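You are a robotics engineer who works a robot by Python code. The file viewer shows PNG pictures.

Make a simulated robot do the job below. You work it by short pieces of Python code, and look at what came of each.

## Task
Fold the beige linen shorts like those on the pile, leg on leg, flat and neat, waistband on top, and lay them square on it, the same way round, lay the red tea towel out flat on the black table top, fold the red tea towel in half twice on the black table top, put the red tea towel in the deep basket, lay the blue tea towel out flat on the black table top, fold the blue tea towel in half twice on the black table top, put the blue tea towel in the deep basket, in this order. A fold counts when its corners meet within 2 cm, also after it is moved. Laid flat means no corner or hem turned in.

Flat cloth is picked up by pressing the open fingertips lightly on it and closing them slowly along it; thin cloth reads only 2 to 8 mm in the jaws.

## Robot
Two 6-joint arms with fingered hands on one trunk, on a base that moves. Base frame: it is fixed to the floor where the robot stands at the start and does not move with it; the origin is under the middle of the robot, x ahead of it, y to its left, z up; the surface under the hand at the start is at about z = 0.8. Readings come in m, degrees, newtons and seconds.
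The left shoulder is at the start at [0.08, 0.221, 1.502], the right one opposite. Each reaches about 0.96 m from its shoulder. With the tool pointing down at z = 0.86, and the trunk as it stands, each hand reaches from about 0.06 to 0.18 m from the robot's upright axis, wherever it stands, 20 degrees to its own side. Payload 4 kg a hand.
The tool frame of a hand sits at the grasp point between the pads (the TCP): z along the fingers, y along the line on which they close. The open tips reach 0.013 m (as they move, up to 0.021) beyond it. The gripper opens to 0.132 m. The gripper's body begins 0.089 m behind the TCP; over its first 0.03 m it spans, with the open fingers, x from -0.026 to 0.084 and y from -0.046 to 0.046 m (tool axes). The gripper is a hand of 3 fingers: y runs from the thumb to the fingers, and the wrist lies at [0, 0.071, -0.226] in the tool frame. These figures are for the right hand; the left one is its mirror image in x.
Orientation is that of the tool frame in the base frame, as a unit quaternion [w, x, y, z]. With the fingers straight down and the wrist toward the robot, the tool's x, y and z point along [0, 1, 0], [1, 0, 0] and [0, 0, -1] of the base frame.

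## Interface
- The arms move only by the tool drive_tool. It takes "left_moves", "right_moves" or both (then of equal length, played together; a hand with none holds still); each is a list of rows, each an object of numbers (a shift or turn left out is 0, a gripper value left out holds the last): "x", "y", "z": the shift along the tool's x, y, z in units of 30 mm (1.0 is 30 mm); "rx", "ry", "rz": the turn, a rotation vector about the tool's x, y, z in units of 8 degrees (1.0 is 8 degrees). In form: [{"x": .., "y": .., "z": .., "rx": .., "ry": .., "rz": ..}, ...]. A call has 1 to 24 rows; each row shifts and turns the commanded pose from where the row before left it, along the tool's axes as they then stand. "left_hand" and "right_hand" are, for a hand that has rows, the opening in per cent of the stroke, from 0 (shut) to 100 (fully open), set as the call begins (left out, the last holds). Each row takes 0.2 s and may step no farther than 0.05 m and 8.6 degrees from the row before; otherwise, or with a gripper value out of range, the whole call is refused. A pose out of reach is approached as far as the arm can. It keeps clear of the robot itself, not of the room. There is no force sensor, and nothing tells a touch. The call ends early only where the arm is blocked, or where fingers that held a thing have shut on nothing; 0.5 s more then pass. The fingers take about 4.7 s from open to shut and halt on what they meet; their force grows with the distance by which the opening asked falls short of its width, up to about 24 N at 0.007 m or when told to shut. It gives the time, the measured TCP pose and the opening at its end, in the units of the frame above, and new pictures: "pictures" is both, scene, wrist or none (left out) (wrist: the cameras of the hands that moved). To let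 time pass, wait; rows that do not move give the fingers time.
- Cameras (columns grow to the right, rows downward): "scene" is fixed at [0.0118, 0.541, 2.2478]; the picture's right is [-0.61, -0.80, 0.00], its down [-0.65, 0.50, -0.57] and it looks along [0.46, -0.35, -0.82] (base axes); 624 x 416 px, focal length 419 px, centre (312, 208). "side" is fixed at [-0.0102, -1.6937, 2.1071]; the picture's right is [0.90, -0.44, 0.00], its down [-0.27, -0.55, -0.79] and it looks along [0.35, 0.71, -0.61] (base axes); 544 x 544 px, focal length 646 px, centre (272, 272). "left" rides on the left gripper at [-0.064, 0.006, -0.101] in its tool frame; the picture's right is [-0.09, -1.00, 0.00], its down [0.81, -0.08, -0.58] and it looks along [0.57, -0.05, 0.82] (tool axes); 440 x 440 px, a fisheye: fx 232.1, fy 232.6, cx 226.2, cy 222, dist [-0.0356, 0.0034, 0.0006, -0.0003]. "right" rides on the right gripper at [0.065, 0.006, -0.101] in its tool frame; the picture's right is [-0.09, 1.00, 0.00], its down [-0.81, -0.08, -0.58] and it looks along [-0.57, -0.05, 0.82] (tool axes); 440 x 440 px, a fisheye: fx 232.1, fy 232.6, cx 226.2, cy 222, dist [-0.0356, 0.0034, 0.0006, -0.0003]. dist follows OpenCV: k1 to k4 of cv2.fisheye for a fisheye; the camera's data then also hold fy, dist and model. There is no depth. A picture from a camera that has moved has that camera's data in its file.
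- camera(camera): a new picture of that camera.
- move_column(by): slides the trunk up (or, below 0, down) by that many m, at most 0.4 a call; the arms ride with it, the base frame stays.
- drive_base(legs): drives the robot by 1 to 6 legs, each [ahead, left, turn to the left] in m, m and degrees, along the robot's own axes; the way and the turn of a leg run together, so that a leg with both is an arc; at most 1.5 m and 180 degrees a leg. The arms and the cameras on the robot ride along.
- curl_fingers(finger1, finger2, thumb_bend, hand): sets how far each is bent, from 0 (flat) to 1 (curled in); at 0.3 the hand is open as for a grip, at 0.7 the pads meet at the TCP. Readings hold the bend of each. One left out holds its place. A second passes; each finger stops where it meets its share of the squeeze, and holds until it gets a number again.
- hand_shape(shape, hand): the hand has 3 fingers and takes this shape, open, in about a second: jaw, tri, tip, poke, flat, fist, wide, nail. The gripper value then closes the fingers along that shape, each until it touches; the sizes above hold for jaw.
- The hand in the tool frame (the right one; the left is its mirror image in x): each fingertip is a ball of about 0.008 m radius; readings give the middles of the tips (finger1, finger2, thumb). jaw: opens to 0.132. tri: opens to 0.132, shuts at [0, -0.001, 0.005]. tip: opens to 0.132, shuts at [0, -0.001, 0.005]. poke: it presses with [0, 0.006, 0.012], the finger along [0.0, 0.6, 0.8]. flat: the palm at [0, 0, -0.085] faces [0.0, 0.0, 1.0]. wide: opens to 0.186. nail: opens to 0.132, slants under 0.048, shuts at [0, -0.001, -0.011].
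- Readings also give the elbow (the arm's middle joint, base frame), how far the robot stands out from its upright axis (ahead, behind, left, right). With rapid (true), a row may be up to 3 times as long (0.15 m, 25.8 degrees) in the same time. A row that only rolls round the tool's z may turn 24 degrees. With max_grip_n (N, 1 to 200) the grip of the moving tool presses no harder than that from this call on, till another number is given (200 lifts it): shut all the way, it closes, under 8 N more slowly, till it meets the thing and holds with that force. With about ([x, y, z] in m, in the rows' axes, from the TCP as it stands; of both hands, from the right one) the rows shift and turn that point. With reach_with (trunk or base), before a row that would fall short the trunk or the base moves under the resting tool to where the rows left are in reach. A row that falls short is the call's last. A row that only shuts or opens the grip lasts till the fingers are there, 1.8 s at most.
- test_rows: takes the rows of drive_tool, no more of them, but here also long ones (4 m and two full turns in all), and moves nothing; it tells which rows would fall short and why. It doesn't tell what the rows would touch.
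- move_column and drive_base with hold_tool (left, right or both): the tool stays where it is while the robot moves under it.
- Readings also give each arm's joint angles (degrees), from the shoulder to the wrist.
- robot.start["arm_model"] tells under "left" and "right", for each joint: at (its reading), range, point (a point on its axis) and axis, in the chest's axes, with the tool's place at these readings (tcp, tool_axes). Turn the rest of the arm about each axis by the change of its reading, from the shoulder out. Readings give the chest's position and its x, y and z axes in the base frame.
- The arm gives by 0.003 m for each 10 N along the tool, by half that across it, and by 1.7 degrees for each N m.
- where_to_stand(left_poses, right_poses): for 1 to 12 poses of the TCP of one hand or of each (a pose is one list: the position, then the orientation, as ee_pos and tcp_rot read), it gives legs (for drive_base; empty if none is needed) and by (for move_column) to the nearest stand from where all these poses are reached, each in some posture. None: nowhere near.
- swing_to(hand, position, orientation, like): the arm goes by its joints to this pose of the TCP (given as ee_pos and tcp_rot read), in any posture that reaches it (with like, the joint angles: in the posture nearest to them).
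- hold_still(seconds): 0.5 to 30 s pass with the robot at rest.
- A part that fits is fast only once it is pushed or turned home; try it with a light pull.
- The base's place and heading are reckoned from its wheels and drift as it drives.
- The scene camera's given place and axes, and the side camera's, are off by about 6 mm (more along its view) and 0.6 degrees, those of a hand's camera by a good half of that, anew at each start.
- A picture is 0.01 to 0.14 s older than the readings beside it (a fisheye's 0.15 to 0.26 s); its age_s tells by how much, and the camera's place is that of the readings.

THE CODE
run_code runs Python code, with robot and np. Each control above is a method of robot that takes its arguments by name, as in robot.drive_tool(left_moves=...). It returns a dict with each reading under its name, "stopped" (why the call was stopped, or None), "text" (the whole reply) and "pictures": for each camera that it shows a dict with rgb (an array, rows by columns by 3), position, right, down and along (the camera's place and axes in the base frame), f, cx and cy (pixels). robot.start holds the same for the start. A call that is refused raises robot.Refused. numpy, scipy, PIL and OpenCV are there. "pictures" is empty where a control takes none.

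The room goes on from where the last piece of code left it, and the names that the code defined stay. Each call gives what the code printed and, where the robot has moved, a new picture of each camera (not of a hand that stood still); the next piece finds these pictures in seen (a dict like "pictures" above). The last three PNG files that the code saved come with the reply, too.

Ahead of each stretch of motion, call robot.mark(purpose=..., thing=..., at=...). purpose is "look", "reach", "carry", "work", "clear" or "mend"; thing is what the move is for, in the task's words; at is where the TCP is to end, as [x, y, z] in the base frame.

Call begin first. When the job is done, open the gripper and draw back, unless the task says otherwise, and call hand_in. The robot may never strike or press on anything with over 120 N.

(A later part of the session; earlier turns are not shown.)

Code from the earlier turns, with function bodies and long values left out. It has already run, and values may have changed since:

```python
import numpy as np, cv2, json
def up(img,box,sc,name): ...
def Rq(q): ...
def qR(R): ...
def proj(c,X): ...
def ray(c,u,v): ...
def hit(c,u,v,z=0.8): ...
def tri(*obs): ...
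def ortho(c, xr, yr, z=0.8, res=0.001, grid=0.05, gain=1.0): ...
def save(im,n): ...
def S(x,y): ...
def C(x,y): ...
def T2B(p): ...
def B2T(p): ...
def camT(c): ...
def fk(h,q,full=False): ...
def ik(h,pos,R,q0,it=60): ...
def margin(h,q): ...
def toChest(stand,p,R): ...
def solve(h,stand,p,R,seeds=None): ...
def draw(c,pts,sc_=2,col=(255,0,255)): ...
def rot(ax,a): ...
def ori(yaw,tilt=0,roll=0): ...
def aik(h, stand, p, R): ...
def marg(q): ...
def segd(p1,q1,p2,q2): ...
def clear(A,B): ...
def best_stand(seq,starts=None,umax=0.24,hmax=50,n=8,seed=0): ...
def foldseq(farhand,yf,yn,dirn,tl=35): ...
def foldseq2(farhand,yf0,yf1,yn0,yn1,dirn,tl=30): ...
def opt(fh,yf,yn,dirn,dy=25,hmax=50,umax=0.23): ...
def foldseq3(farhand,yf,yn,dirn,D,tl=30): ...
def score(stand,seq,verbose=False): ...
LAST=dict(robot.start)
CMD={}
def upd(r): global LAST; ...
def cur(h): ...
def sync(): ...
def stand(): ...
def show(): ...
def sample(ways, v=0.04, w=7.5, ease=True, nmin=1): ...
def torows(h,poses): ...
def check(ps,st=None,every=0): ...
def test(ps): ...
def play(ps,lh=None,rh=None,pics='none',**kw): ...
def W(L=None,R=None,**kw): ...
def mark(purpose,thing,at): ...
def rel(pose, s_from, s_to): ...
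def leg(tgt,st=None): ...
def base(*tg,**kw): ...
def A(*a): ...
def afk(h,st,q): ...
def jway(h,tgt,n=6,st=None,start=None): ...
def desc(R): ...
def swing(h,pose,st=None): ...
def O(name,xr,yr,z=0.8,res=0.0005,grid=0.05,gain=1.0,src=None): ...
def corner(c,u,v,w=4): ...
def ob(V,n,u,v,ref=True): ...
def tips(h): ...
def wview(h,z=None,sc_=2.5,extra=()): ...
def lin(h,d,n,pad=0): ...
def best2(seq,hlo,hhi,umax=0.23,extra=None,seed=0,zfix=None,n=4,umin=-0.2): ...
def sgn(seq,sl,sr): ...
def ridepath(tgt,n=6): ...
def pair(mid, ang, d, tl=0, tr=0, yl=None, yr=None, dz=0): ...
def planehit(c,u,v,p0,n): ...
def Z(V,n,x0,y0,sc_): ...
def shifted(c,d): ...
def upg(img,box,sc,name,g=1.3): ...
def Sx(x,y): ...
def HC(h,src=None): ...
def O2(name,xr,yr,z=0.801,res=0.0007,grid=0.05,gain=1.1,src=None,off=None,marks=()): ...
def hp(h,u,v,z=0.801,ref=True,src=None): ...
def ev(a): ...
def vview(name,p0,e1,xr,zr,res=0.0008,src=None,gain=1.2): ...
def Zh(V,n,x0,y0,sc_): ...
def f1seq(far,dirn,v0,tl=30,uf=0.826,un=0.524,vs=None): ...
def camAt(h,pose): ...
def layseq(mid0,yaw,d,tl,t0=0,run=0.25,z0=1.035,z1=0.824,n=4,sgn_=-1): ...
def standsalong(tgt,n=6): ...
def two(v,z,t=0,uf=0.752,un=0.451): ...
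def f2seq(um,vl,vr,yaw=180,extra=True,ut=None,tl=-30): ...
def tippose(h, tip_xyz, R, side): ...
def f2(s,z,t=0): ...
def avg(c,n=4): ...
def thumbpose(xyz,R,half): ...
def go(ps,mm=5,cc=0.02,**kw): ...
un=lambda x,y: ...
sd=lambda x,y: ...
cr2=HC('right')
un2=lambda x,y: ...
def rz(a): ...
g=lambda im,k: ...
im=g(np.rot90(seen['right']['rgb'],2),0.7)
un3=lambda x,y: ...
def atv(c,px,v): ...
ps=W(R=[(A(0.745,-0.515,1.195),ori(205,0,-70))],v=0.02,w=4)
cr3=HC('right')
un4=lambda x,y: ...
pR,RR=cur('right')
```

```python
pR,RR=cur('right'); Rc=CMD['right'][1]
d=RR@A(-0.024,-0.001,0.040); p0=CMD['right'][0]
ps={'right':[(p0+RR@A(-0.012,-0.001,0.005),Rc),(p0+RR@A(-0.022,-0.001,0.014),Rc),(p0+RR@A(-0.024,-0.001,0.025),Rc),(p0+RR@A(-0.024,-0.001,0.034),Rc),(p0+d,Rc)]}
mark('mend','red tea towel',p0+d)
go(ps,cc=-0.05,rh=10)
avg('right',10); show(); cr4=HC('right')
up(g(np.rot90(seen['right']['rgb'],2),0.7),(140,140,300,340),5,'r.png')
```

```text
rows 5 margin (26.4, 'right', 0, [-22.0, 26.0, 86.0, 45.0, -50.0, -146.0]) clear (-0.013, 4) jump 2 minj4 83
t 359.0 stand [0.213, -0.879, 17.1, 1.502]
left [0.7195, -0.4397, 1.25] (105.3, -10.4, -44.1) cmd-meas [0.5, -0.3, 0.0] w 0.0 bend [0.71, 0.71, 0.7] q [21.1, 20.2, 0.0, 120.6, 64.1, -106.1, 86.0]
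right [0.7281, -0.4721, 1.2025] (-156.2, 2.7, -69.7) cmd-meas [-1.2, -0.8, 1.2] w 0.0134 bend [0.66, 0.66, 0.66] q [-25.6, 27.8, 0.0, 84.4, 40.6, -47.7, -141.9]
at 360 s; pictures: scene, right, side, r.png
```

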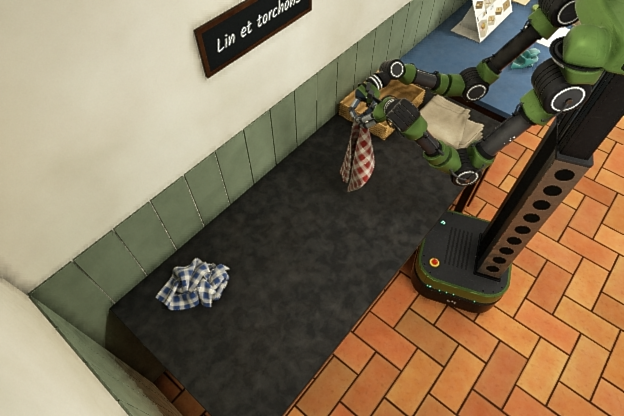

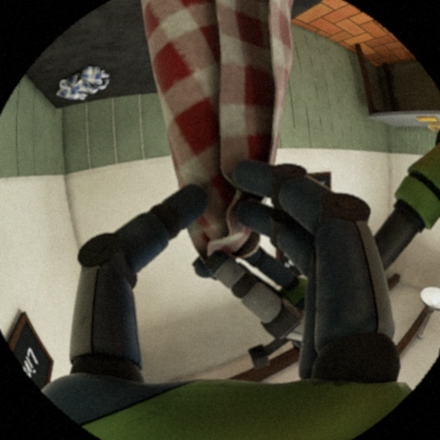

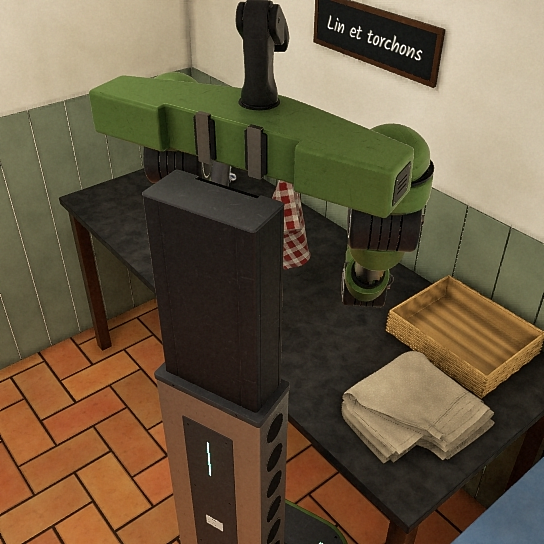

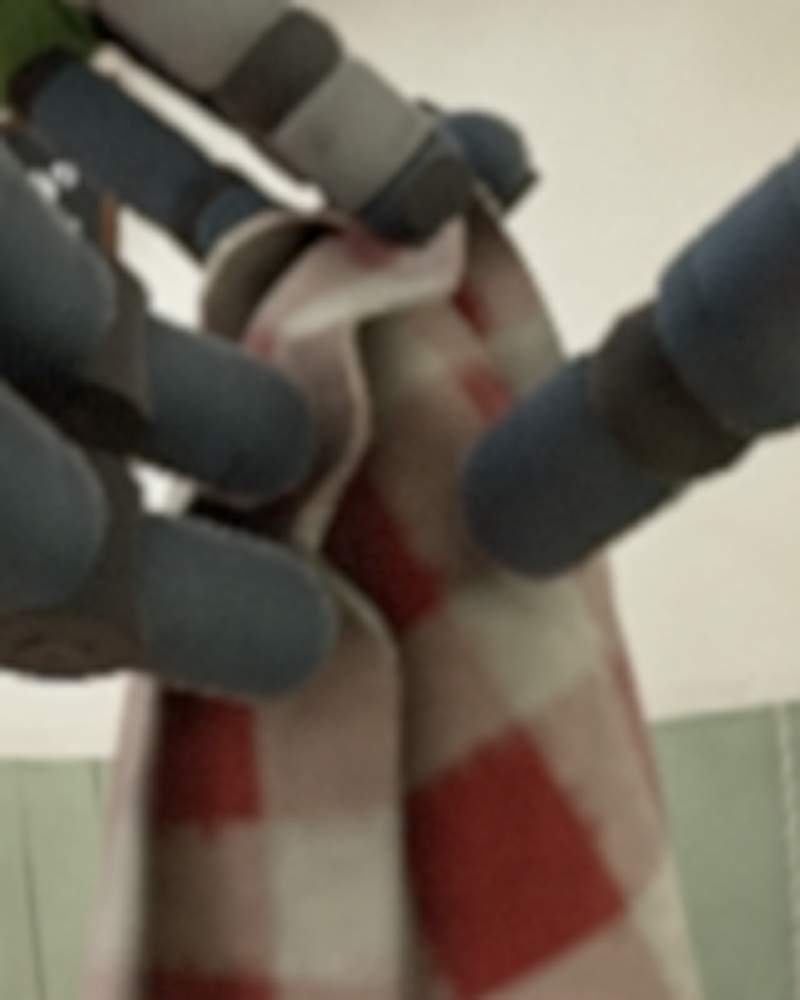

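```python
p0,Rc=CMD['right']
ps={'right':[(p0+Rc@A(0,0.001,0.004),Rc)]*2}
go(ps,cc=-0.05)
go({'right':lin('right',(0,0,0),5)},cc=-0.05,rh=0)
avg('right',10); show(); print(LAST['right_fingertips'])
up(g(np.rot90(seen['right']['rgb'],2),0.7),(140,140,300,340),5,'r.png')
```

```text
rows 2 margin (28.9, 'right', 0, [-26.0, 28.0, 83.0, 42.0, -47.0, -143.0]) clear (-0.014, 0) jump 0 minj4 83
rows 5 margin (28.9, 'right', 0, [-26.0, 28.0, 83.0, 42.0, -47.0, -143.0]) clear (-0.014, 0) jump 0 minj4 83
t 364.4 stand [0.213, -0.879, 17.1, 1.502]
left [0.7198, -0.4398, 1.2499] (105.3, -10.4, -44.1) cmd-meas [0.2, -0.2, 0.1] w 0.0 bend [0.71, 0.71, 0.7] q [21.1, 20.2, 0.0, 120.5, 64.1, -106.1, 86.0]
right [0.7256, -0.4693, 1.2013] (-156.2, 2.7, -69.7) cmd-meas [-1.2, -0.6, 1.0] w 0.0 bend [0.73, 0.72, 0.7] q [-26.0, 27.8, 0.0, 84.3, 40.2, -47.3, -141.7]
[[0.0123, 0.0001, 0.0042], [-0.0123, 0.0026, 0.0063], [-0.0002, -0.0008, 0.0029]]
at 365 s; pictures: scene, right, side, r.png
```

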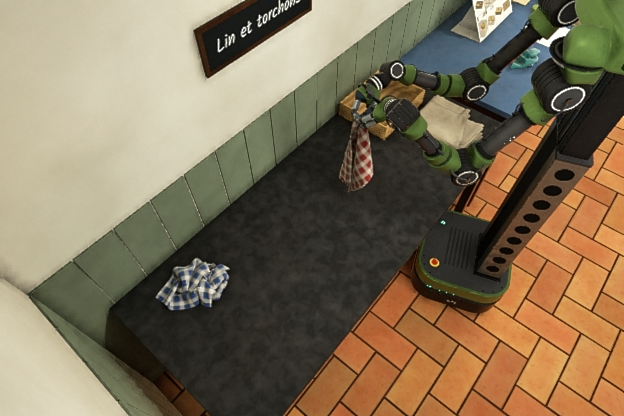

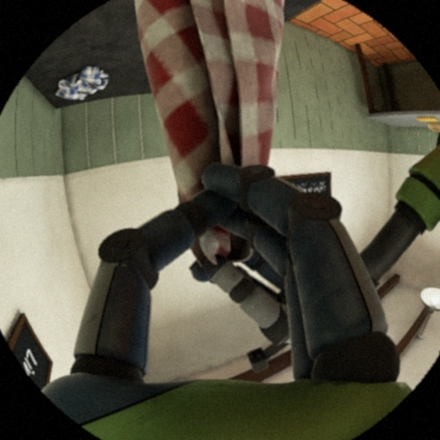

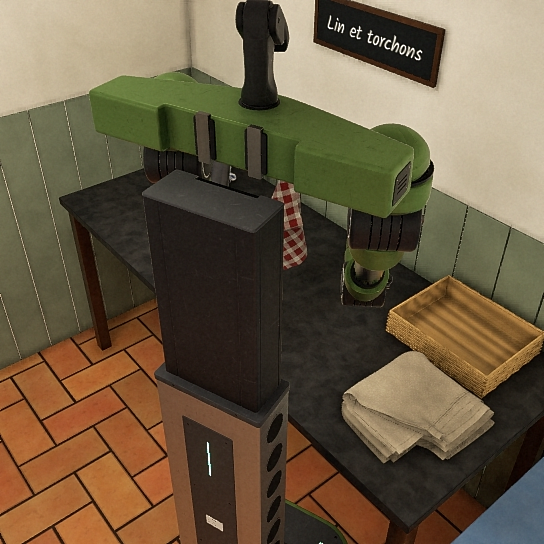

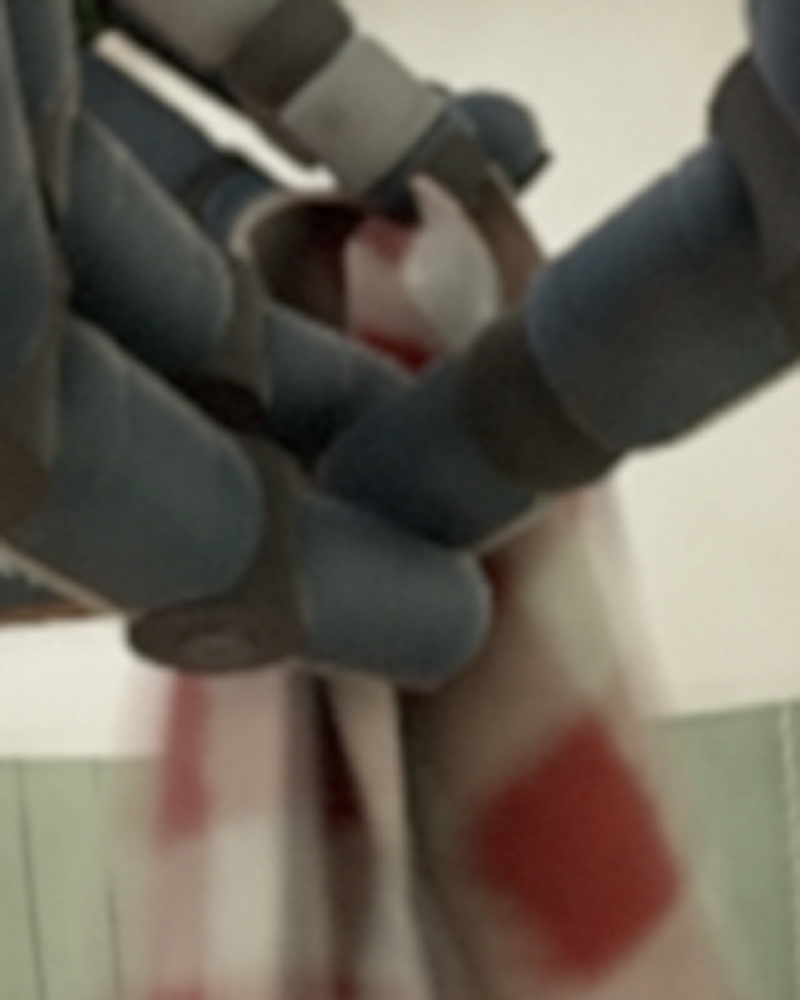

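```python
avg('right',8); avg('left',6); print(LAST['right_fingertips'])
up(g(np.rot90(seen['right']['rgb'],2),0.7),(140,140,300,340),5,'r.png')
up(g(seen['left']['rgb'],0.7),(150,150,330,330),5,'l.png')
```

```text
[[0.0123, 0.0001, 0.0042], [-0.0123, 0.0026, 0.0063], [-0.0002, -0.0008, 0.0029]]
at 370 s; pictures: r.png, l.png
```

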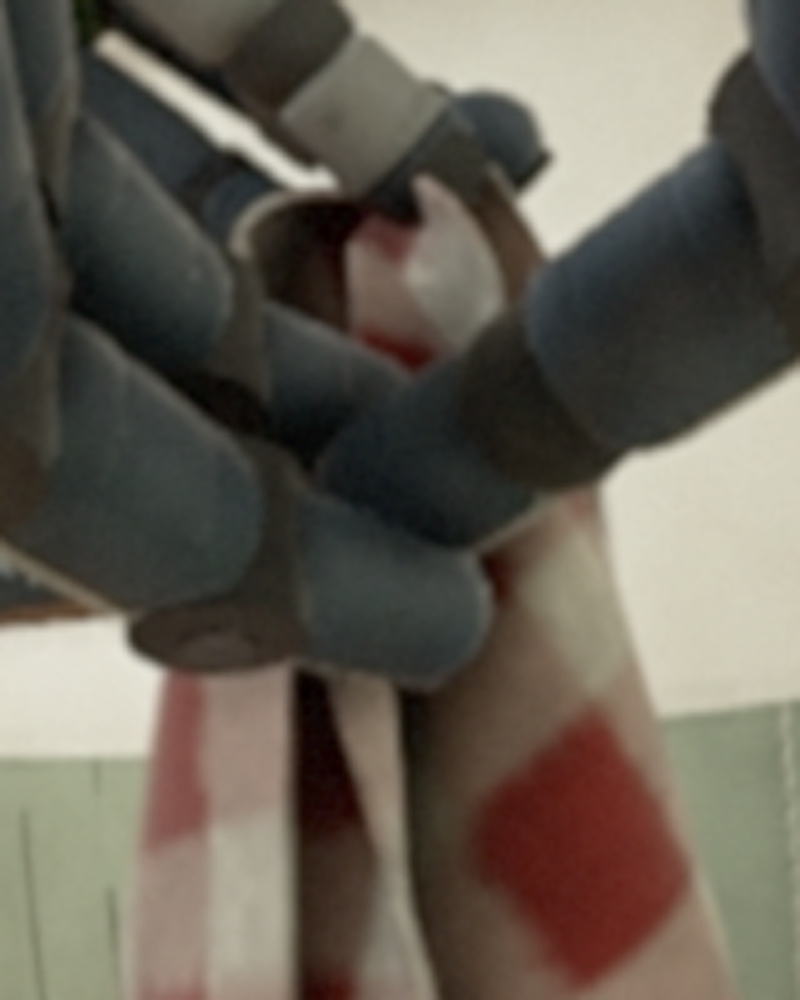

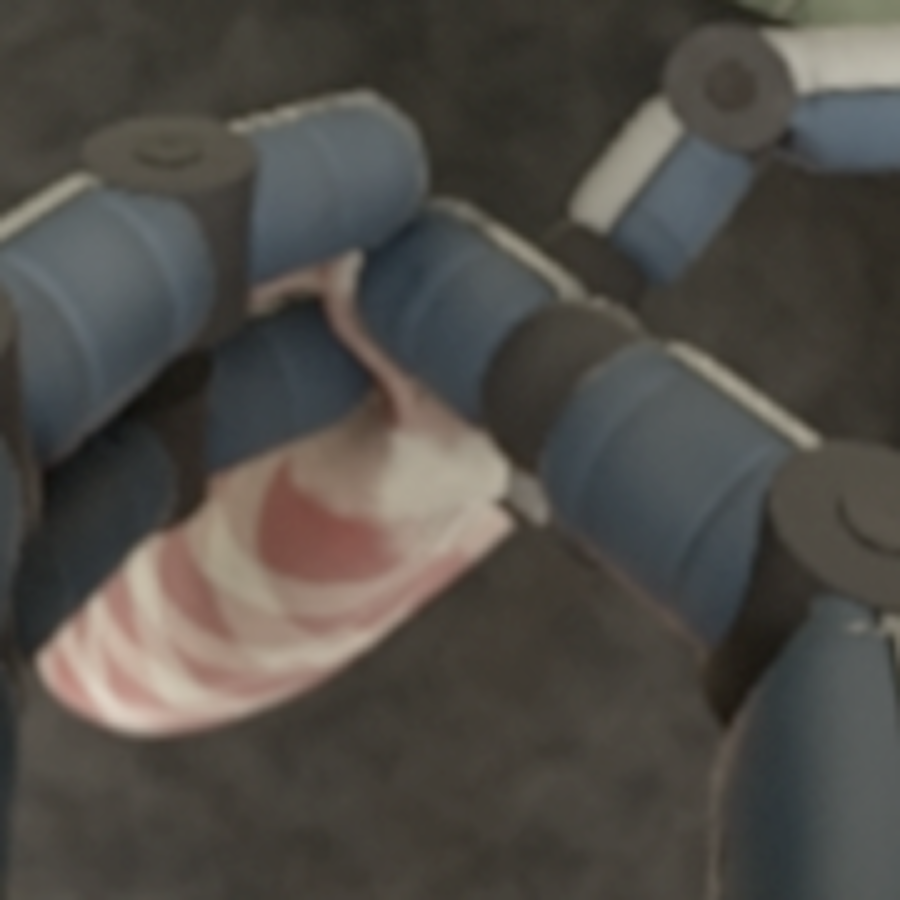

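```python
p0,Rc=CMD['right']
ps={'right':[(p0+Rc@A(0,0,-0.006*k),Rc) for k in (1,2,3)]}
go(ps,cc=-0.05)
avg('right',3); avg('left',3); show(); print(LAST['right_fingertips'],LAST['left_fingertips'])
up(g(np.rot90(seen['right']['rgb'],2),0.7),(140,140,300,340),5,'r.png')
up(g(seen['left']['rgb'],0.7),(150,150,330,330),5,'l.png')
```

```text
rows 3 margin (28.6, 'right', 2, [-25.0, 27.0, 85.0, 42.0, -49.0, -143.0]) clear (-0.012, 0) jump 1 minj4 84
t 374.6 stand [0.213, -0.879, 17.1, 1.502]
left [0.7197, -0.44, 1.25] (105.4, -10.5, -44.3) cmd-meas [0.3, 0.0, 0.0] w 0.0 bend [0.71, 0.71, 0.7] q [21.1, 20.2, 0.0, 120.5, 64.1, -106.0, 86.0]
right [0.7322, -0.4843, 1.2075] (-156.1, 2.0, -69.8) cmd-meas [-0.7, -1.0, 0.9] w 0.0 bend [0.73, 0.72, 0.7] q [-24.3, 27.3, 0.0, 86.2, 41.2, -49.4, -142.1]
[[0.0125, -0.0009, 0.004], [-0.0123, 0.0026, 0.0063], [0.0003, -0.0015, 0.0023]] [[-0.0121, 0.003, 0.0059], [0.0116, 0.0068, 0.005], [0.0002, -0.0065, 0.0036]]
at 375 s; pictures: scene, right, side, r.png, l.png
```

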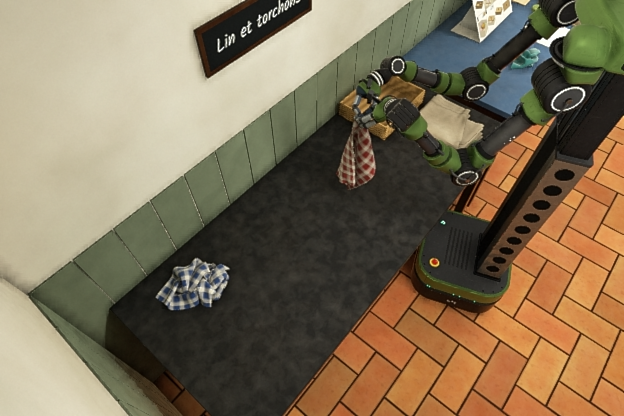

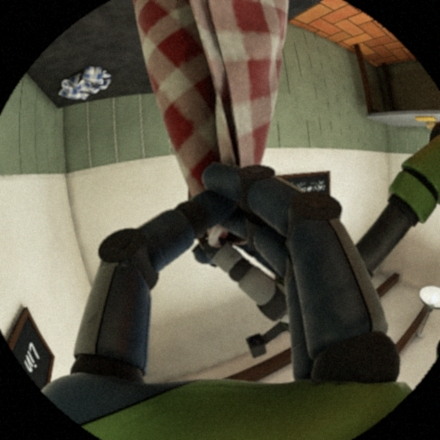

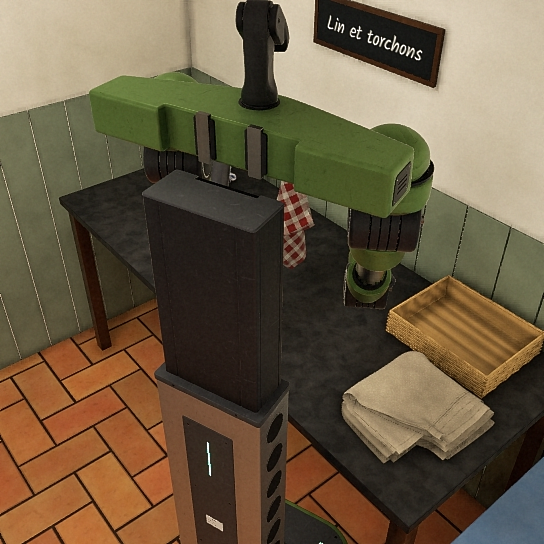

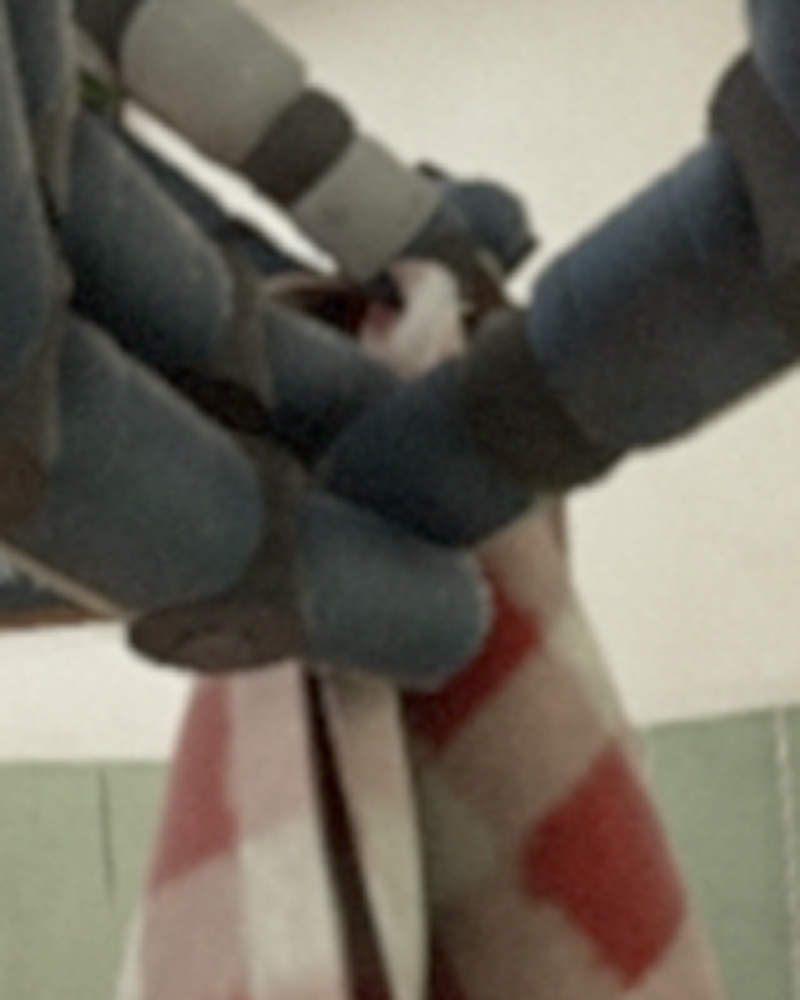

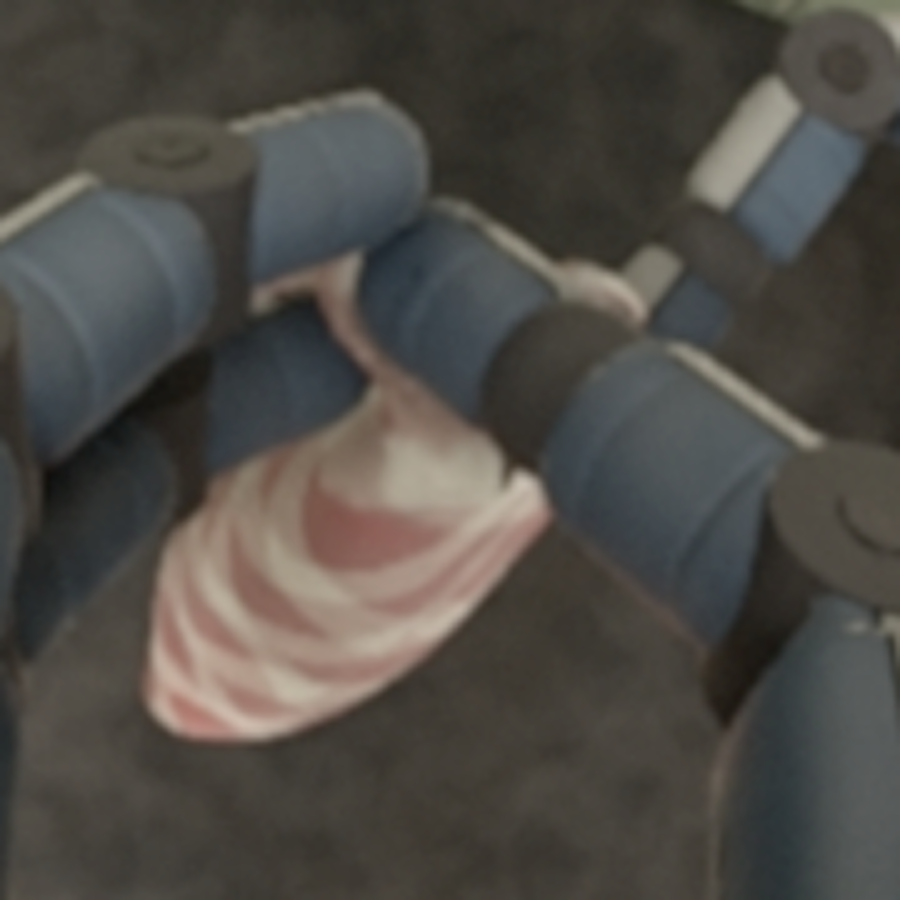

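```python
go({'left':lin('left',(0,0,0),2)},cc=-0.05,lh=0,max_grip_n=2)
print(LAST['left_fingertips']); 
p0,Rc=CMD['right']
dv=A(0.15,-0.85,-0.5); dv/=np.linalg.norm(dv)
ps={'right':[(p0+dv*0.005*k,Rc) for k in (1,2,3,4)]}
go(ps,cc=-0.05)
avg('right',2); avg('left',2); show(); print(LAST['right_fingertips'],LAST['left_fingertips'])
up(g(np.rot90(seen['right']['rgb'],2),0.7),(140,140,300,340),5,'r.png')
up(g(seen['left']['rgb'],0.7),(150,150,330,330),5,'l.png')
```

```text
rows 2 margin (8.9, 'left', 1, [22.0, 20.0, 120.0, 64.0, -106.0, 85.0]) clear (-0.008, 0) jump 0 minj4 120
[[-0.0111, 0.004, 0.0072], [0.0121, 0.0072, 0.0057], [-0.0005, -0.0076, 0.0053]]
rows 4 margin (26.6, 'right', 3, [-23.0, 25.0, 86.0, 44.0, -49.0, -145.0]) clear (-0.003, 0) jump 1 minj4 85
t 380.8 stand [0.213, -0.879, 17.1, 1.502]
left [0.7196, -0.4402, 1.2502] (105.2, -10.3, -44.1) cmd-meas [0.4, 0.2, -0.2] w 0.0 bend [0.71, 0.7, 0.7] q [21.1, 20.2, 0.0, 120.5, 64.1, -106.1, 86.0]
right [0.7356, -0.5025, 1.1982] (-155.9, 1.3, -69.8) cmd-meas [-1.1, 0.2, 0.2] w 0.0 bend [0.74, 0.72, 0.7] q [-22.6, 25.4, 0.0, 87.5, 43.1, -49.9, -144.0]
[[0.0125, -0.0009, 0.004], [-0.0123, 0.0026, 0.0063], [0.0001, 0.0, 0.0017]] [[-0.0111, 0.004, 0.0072], [0.0121, 0.0072, 0.0057], [-0.0005, -0.0076, 0.0053]]
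at 381 s; pictures: scene, right, side, r.png, l.png
```

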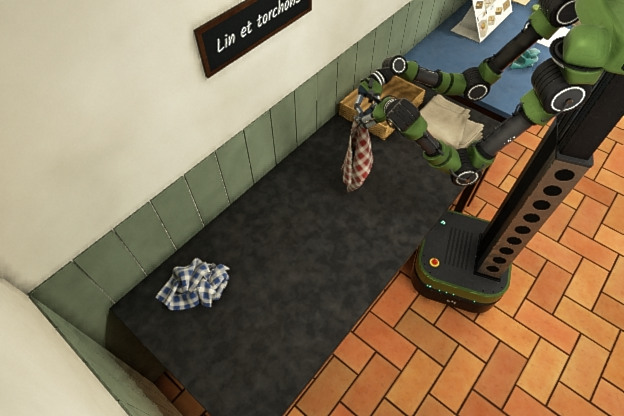

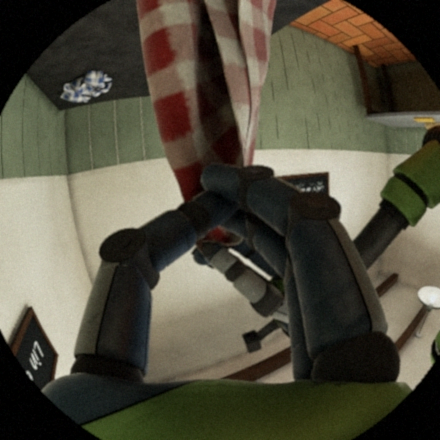

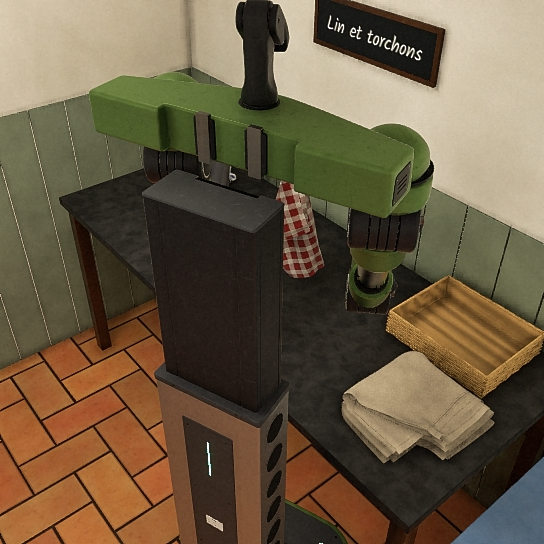

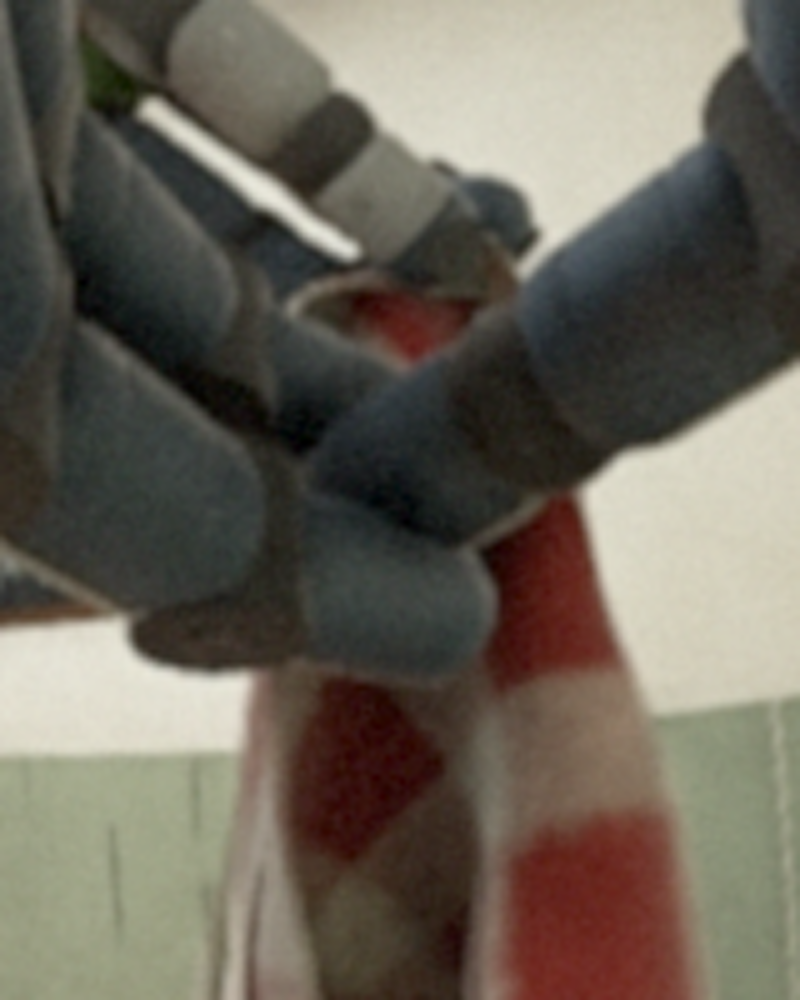

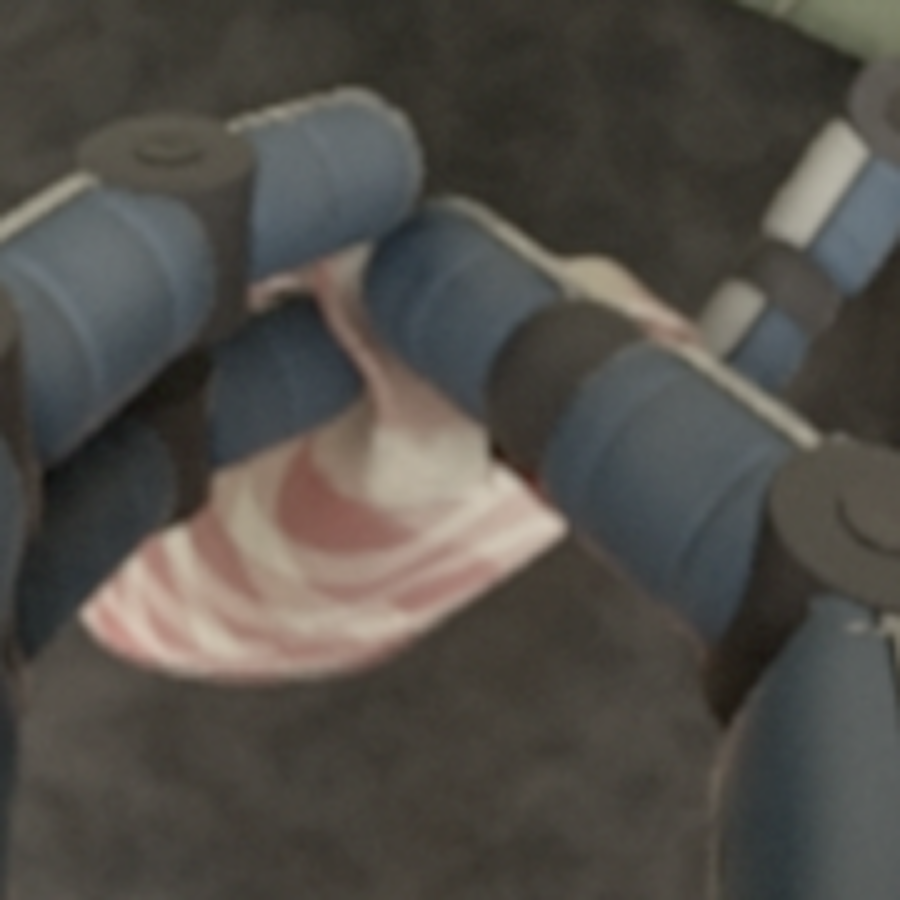

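```python
p0,Rc=CMD['right']
dv=A(0.1,-1,-0.1); dv/=np.linalg.norm(dv)
ps={'right':[(p0+dv*0.007*k,Rc) for k in (1,2,3,4,5,6)]}
go(ps,cc=-0.05)
avg('right',2); avg('left',2); avg('scene',2); show(); print(LAST['right_fingertips'],LAST['left_fingertips'])
up(g(np.rot90(seen['right']['rgb'],2),0.7),(120,140,320,440),3.5,'r.png')
up(g(seen['left']['rgb'],0.7),(150,150,370,330),4,'l.png')
up(seen['scene']['rgb'],(325,90,405,200),9,'s.png')
```

```text
rows 6 margin (24.6, 'right', 5, [-19.0, 22.0, 91.0, 47.0, -53.0, -147.0]) clear (0.018, 0) jump 1 minj4 87
t 385.4 stand [0.213, -0.879, 17.1, 1.502]
left [0.7195, -0.4401, 1.2502] (105.2, -10.3, -44.1) cmd-meas [0.5, 0.1, -0.2] w 0.0 bend [0.71, 0.7, 0.7] q [21.1, 20.2, 0.0, 120.5, 64.1, -106.1, 86.0]
right [0.7392, -0.544, 1.1941] (-156.1, 2.0, -69.8) cmd-meas [-0.6, 0.1, 0.2] w 0.0 bend [0.74, 0.72, 0.7] q [-18.7, 21.9, 0.0, 92.3, 46.0, -53.4, -146.1]
[[0.0125, -0.0009, 0.004], [-0.0123, 0.0026, 0.0063], [0.0001, 0.0, 0.0017]] [[-0.0111, 0.004, 0.0072], [0.0121, 0.0072, 0.0057], [-0.0005, -0.0076, 0.0053]]
at 386 s; pictures: scene, right, side, r.png, l.png, s.png
```

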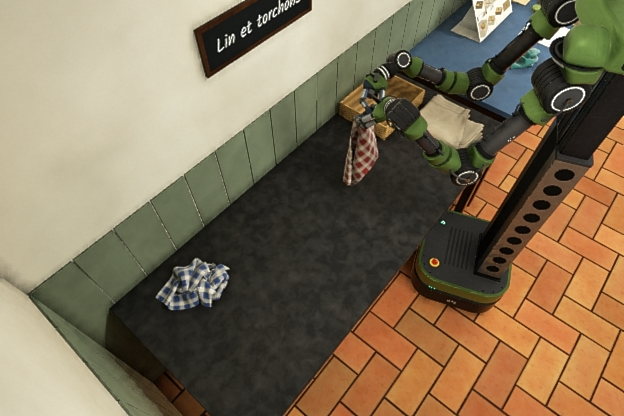

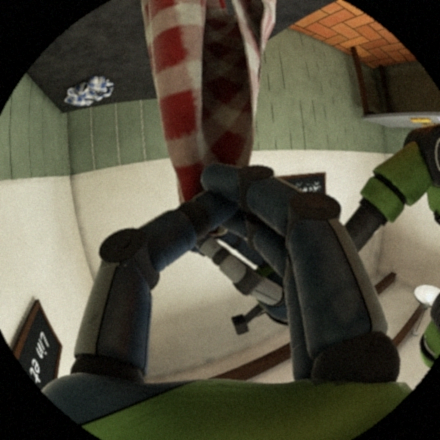

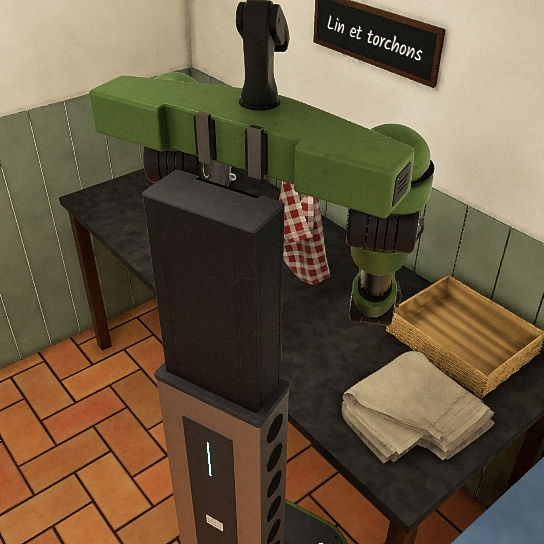

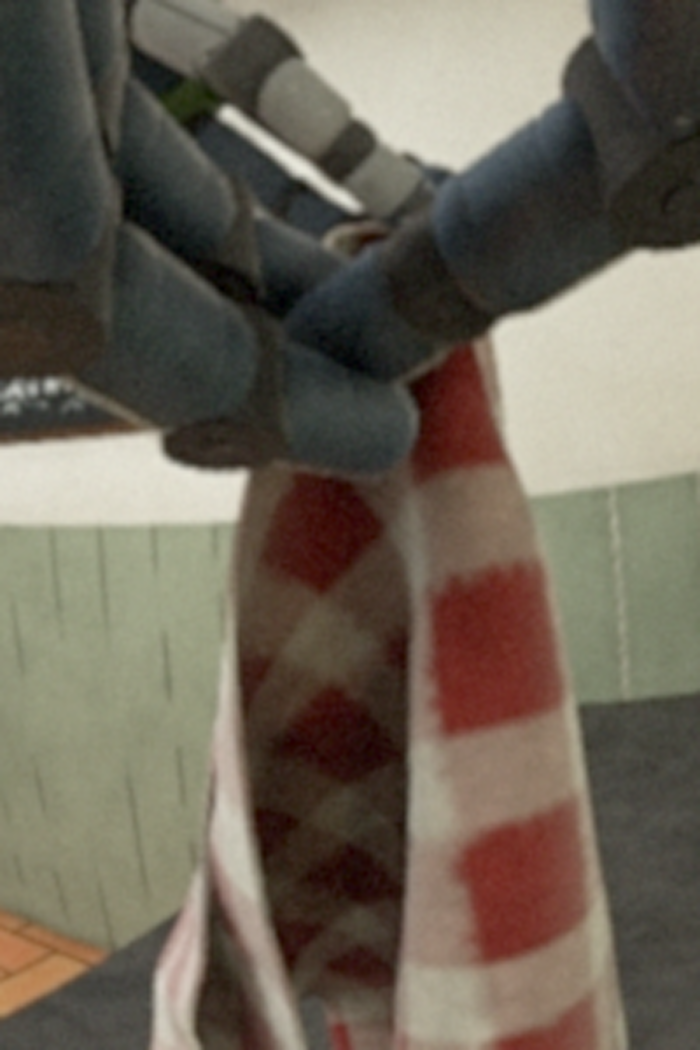

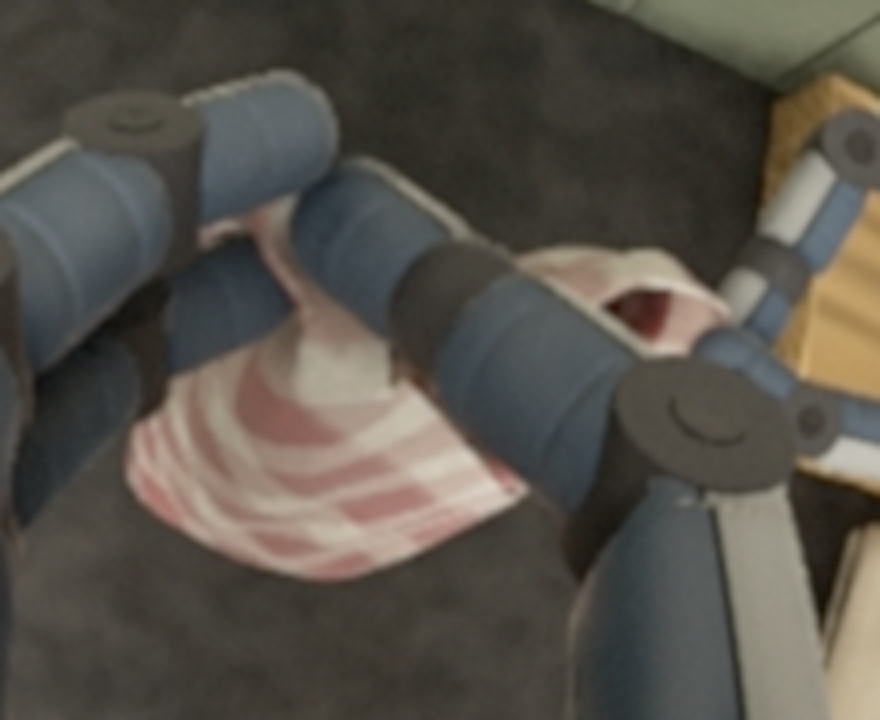

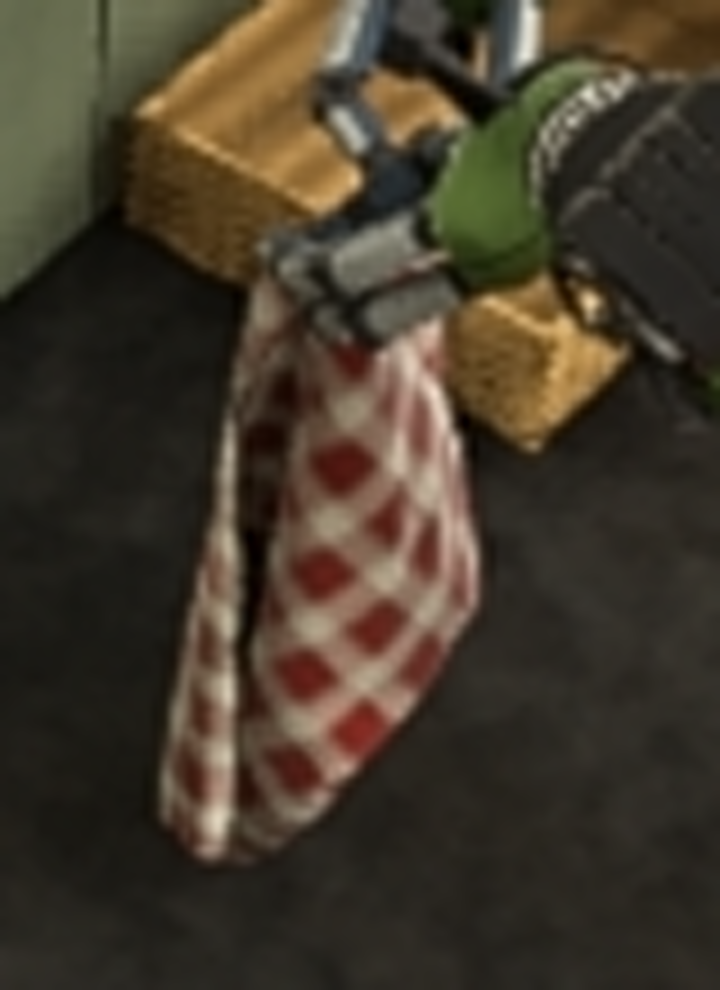

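```python
vm=-0.33
def lseq(yl,yr,u0=0.50,u1=0.82,d=0.21,rr=-20,tl0=-10):
    return [((A(u0,vm+d,1.14),ori(yl-10,tl0)),(A(u0,vm-d,1.14),ori(yr+20,0,rr))),
            ((A(u0+0.15,vm+d,0.99),ori(yl-5,0)),(A(u0+0.15,vm-d,0.99),ori(yr+10,0,rr/2))),
            ((A(u1,vm+d,0.822),ori(yl,10)),(A(u1,vm-d,0.822),ori(yr,0)))]
for yl,yr in [(170,45),(160,60),(160,45),(170,70)]:
    sq=lseq(yl,yr); s_,m=best2(sq,-30,60,n=3); print(yl,yr,s_,m); score(s_,sq,True)
```

```text
170 45 (0.23, 0.008, 6.0, 1.416) -0.0
{'left': [-77.0, 16.0, 135.0, -39.0, -110.0, -157.0], 'right': [68.0, 9.0, 147.0, -22.0, -115.0, -138.0]} clr 0.015
{'left': [-55.0, 15.0, 107.0, -21.0, -88.0, -152.0], 'right': [44.0, 10.0, 113.0, -41.0, -106.0, -108.0]} clr 0.111
{'left': [-41.0, 44.0, 32.0, -16.0, -50.0, -148.0], 'right': [34.0, 43.0, 32.0, -38.0, -89.0, -68.0]} clr 0.184
160 60 (0.23, 0.025, 3.2, 1.415) 2.9
{'left': [-75.0, 16.0, 136.0, -32.0, -108.0, -161.0], 'right': [70.0, 11.0, 144.0, -8.0, -112.0, -146.0]} clr 0.029
{'left': [-53.0, 15.0, 107.0, -16.0, -85.0, -159.0], 'right': [44.0, 10.0, 113.0, -34.0, -97.0, -119.0]} clr 0.125
{'left': [-39.0, 43.0, 35.0, -11.0, -49.0, -159.0], 'right': [32.0, 42.0, 35.0, -40.0, -81.0, -80.0]} clr 0.182
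160 45 (0.23, 0.007, 5.7, 1.416) -0.1
{'left': [-75.0, 14.0, 138.0, -30.0, -107.0, -162.0], 'right': [68.0, 9.0, 147.0, -23.0, -115.0, -137.0]} clr 0.035
{'left': [-53.0, 14.0, 108.0, -14.0, -85.0, -161.0], 'right': [44.0, 10.0, 113.0, -41.0, -106.0, -107.0]} clr 0.123
{'left': [-40.0, 42.0, 35.0, -9.0, -49.0, -161.0], 'right': [34.0, 43.0, 32.0, -38.0, -89.0, -68.0]} clr 0.190
170 70 (0.23, 0.028, 0.9, 1.419) 4.6
{'left': [-76.0, 16.0, 134.0, -42.0, -110.0, -154.0], 'right': [70.0, 12.0, 142.0, 1.0, -110.0, -151.0]} clr 0.017
{'left': [-53.0, 15.0, 107.0, -23.0, -88.0, -149.0], 'right': [42.0, 10.0, 113.0, -28.0, -92.0, -127.0]} clr 0.124
{'left': [-38.0, 41.0, 37.0, -17.0, -52.0, -146.0], 'right': [29.0, 40.0, 37.0, -41.0, -75.0, -88.0]} clr 0.178
at 386 s; pictures: none, as the robot has not moved
```

```python
def eseq(yl,yr,u1=0.80,d=0.212):
    return [((A(u1-0.15,vm+d,0.95),ori(yl,0)),(A(u1-0.15,vm-d,0.95),ori(yr,0))),
            ((A(u1,vm+d,0.822),ori(yl,5)),(A(u1,vm-d,0.822),ori(yr,0)))]
for yl,yr in [(165,45),(160,60),(150,45)]:
    sq=eseq(yl,yr); s_,m=best2(sq,-10,50,n=3,extra=sgn(sq,1,0)); print(yl,yr,s_,m); score(s_,sq,True)
    s2,m=best2(sq,-10,50,n=3,extra=sgn(sq,1,0),zfix=1.502); print('  z1.5',s2,m); score(s2,sq,True)
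```

```text
165 45 (0.23, -0.253, 27.9, 1.5) -4.8
{'left': [-40.0, 1.0, 103.0, 2.0, -65.0, 177.0], 'right': [44.0, -12.0, 116.0, -40.0, -120.0, -76.0]} clr 0.208
{'left': [-37.0, 38.0, 27.0, 7.0, -31.0, 169.0], 'right': [38.0, 12.0, 67.0, -33.0, -103.0, -56.0]} clr 0.227
  z1.5 (0.23, -0.253, 27.4, 1.502) -4.7
{'left': [-39.0, 1.0, 103.0, 2.0, -64.0, 177.0], 'right': [43.0, -11.0, 116.0, -40.0, -120.0, -76.0]} clr 0.210
{'left': [-36.0, 38.0, 27.0, 7.0, -31.0, 169.0], 'right': [38.0, 13.0, 67.0, -32.0, -103.0, -56.0]} clr 0.229
160 60 (0.23, -0.286, 11.2, 1.566) 2.7
{'left': [-19.0, -10.0, 104.0, 10.0, -55.0, 164.0], 'right': [10.0, -8.0, 102.0, -36.0, -112.0, -67.0]} clr 0.263
{'left': [-17.0, 27.0, 35.0, 17.0, -29.0, 153.0], 'right': [10.0, 26.0, 34.0, -33.0, -85.0, -49.0]} clr 0.259
  z1.5 (0.23, -0.26, 25.2, 1.502) 2.2
{'left': [-36.0, -0.0, 104.0, 7.0, -65.0, 170.0], 'right': [36.0, -14.0, 118.0, -41.0, -113.0, -84.0]} clr 0.229
{'left': [-33.0, 34.0, 34.0, 12.0, -35.0, 160.0], 'right': [32.0, 11.0, 70.0, -36.0, -96.0, -66.0]} clr 0.238
150 45 (0.23, -0.187, 11.9, 1.544) 1.8
{'left': [-34.0, -6.0, 103.0, 6.0, -58.0, 170.0], 'right': [29.0, -4.0, 101.0, -38.0, -113.0, -73.0]} clr 0.237
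{'left': [-28.0, 30.0, 34.0, 16.0, -31.0, 154.0], 'right': [24.0, 29.0, 34.0, -32.0, -88.0, -48.0]} clr 0.262
  z1.5 (0.23, -0.173, 20.7, 1.502) 0.6
{'left': [-43.0, 1.0, 103.0, 6.0, -65.0, 171.0], 'right': [45.0, -5.0, 110.0, -41.0, -114.0, -83.0]} clr 0.195
{'left': [-37.0, 35.0, 33.0, 14.0, -34.0, 157.0], 'right': [38.0, 19.0, 58.0, -35.0, -97.0, -60.0]} clr 0.226
at 386 s; pictures: none, as the robot has not moved
```

```python
pL,RL=CMD['left']
Lw=[(A(0.70,-0.42,1.23),ori(115,-12,-35)),(A(0.68,-0.39,1.21),ori(135,-22,-18)),(A(0.66,-0.36,1.19),ori(152,-28,0))]
Rw=[(A(0.73,-0.63,1.19),ori(170,0,-65)),(A(0.72,-0.70,1.19),ori(125,0,-58)),(A(0.71,-0.75,1.19),ori(85,10,-52))]
ps=W(L=Lw,R=Rw,v=0.02,w=7)
check(ps,every=2)
```

```text
0 {'left': [22.0, 20.0, 120.0, 63.0, -106.0, 86.0], 'right': [-19.0, 19.0, 95.0, 43.0, -52.0, -143.0]} 0.058
2 {'left': [22.0, 19.0, 121.0, 62.0, -104.0, 92.0], 'right': [-21.0, 11.0, 108.0, 23.0, -50.0, -126.0]} 0.096
4 {'left': [23.0, 19.0, 121.0, 61.0, -103.0, 98.0], 'right': [-24.0, 4.0, 118.0, 1.0, -51.0, -107.0]} 0.134
6 {'left': [24.0, 19.0, 120.0, 61.0, -102.0, 104.0], 'right': [-30.0, 0.0, 124.0, -21.0, -57.0, -89.0]} 0.167
8 {'left': [26.0, 19.0, 118.0, 61.0, -101.0, 109.0], 'right': [-36.0, -0.0, 126.0, -39.0, -69.0, -75.0]} 0.197
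10 {'left': [28.0, 20.0, 117.0, 61.0, -99.0, 115.0], 'right': [-42.0, 1.0, 126.0, -53.0, -83.0, -66.0]} 0.177
12 {'left': [29.0, 20.0, 115.0, 62.0, -99.0, 120.0], 'right': [-46.0, 4.0, 123.0, -62.0, -96.0, -60.0]} 0.153
14 {'left': [32.0, 20.0, 112.0, 64.0, -98.0, 124.0], 'right': [-48.0, 8.0, 121.0, -67.0, -109.0, -53.0]} 0.144
16 {'left': [34.0, 21.0, 110.0, 66.0, -97.0, 128.0], 'right': [-48.0, 12.0, 117.0, -70.0, -121.0, -48.0]} 0.145
18 {'left': [35.0, 21.0, 108.0, 66.0, -97.0, 130.0], 'right': [-47.0, 14.0, 115.0, -71.0, -127.0, -44.0]} 0.149
rows 19 margin (-11.7, 'right', 18, [-47.0, 14.0, 115.0, -71.0, -127.0, -44.0]) clear (0.058, 0) jump 11 minj4 95
at 386 s; pictures: none, as the robot has not moved
```

```python
go({'left':lin('left',(0,0,0),1)},cc=-0.05,lh=0,max_grip_n=200)
Rw=[(A(0.73,-0.63,1.19),ori(180,0,-67)),(A(0.72,-0.70,1.19),ori(150,0,-64)),(A(0.71,-0.745,1.19),ori(120,0,-62))]
ps=W(L=Lw,R=Rw,v=0.02,w=6)
mark('work','red tea towel',A(0.71,-0.745,1.19))
go(ps)
upd(robot.hold_still(seconds=0.5))
for c in ['scene','side','left','right']: avg(c,2)
show(); print(LAST['right_fingertips'],LAST['left_fingertips'])
up(g(np.rot90(seen['right']['rgb'],2),0.7),(0,0,440,440),2,'r.png')
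up(g(seen['left']['rgb'],0.7),(0,0,440,440),2,'l.png')
up(seen['scene']['rgb'],(310,60,450,220),6,'s.png')
```

```text
rows 1 margin (8.9, 'left', 0, [22.0, 20.0, 120.0, 64.0, -106.0, 85.0]) clear (0.049, 0) jump 0 minj4 120
rows 16 margin (9.3, 'left', 0, [22.0, 20.0, 120.0, 63.0, -106.0, 87.0]) clear (0.059, 0) jump 10 minj4 95
t 392.7 stand [0.213, -0.879, 17.1, 1.502]
left [0.6595, -0.3597, 1.1901] (152.0, -28.0, -0.1) cmd-meas [0.5, -0.3, -0.1] w 0.0 bend [0.71, 0.71, 0.7] q [34.1, 21.4, 0.0, 108.5, 66.5, -96.2, 130.5]
right [0.71, -0.7445, 1.1898] (119.9, -0.6, -61.7) cmd-meas [0.0, -0.5, 0.2] w 0.0 bend [0.74, 0.71, 0.7] q [-45.1, -3.1, 0.0, 129.3, -65.1, -91.9, -57.4]
[[0.0125, -0.0009, 0.004], [-0.0123, 0.0026, 0.0063], [0.0002, 0.0011, 0.0029]] [[-0.0124, 0.0034, 0.0076], [0.0118, 0.005, 0.0056], [-0.0003, -0.0053, 0.0031]]
at 394 s; pictures: scene, right, left, side, r.png, l.png, s.png
```

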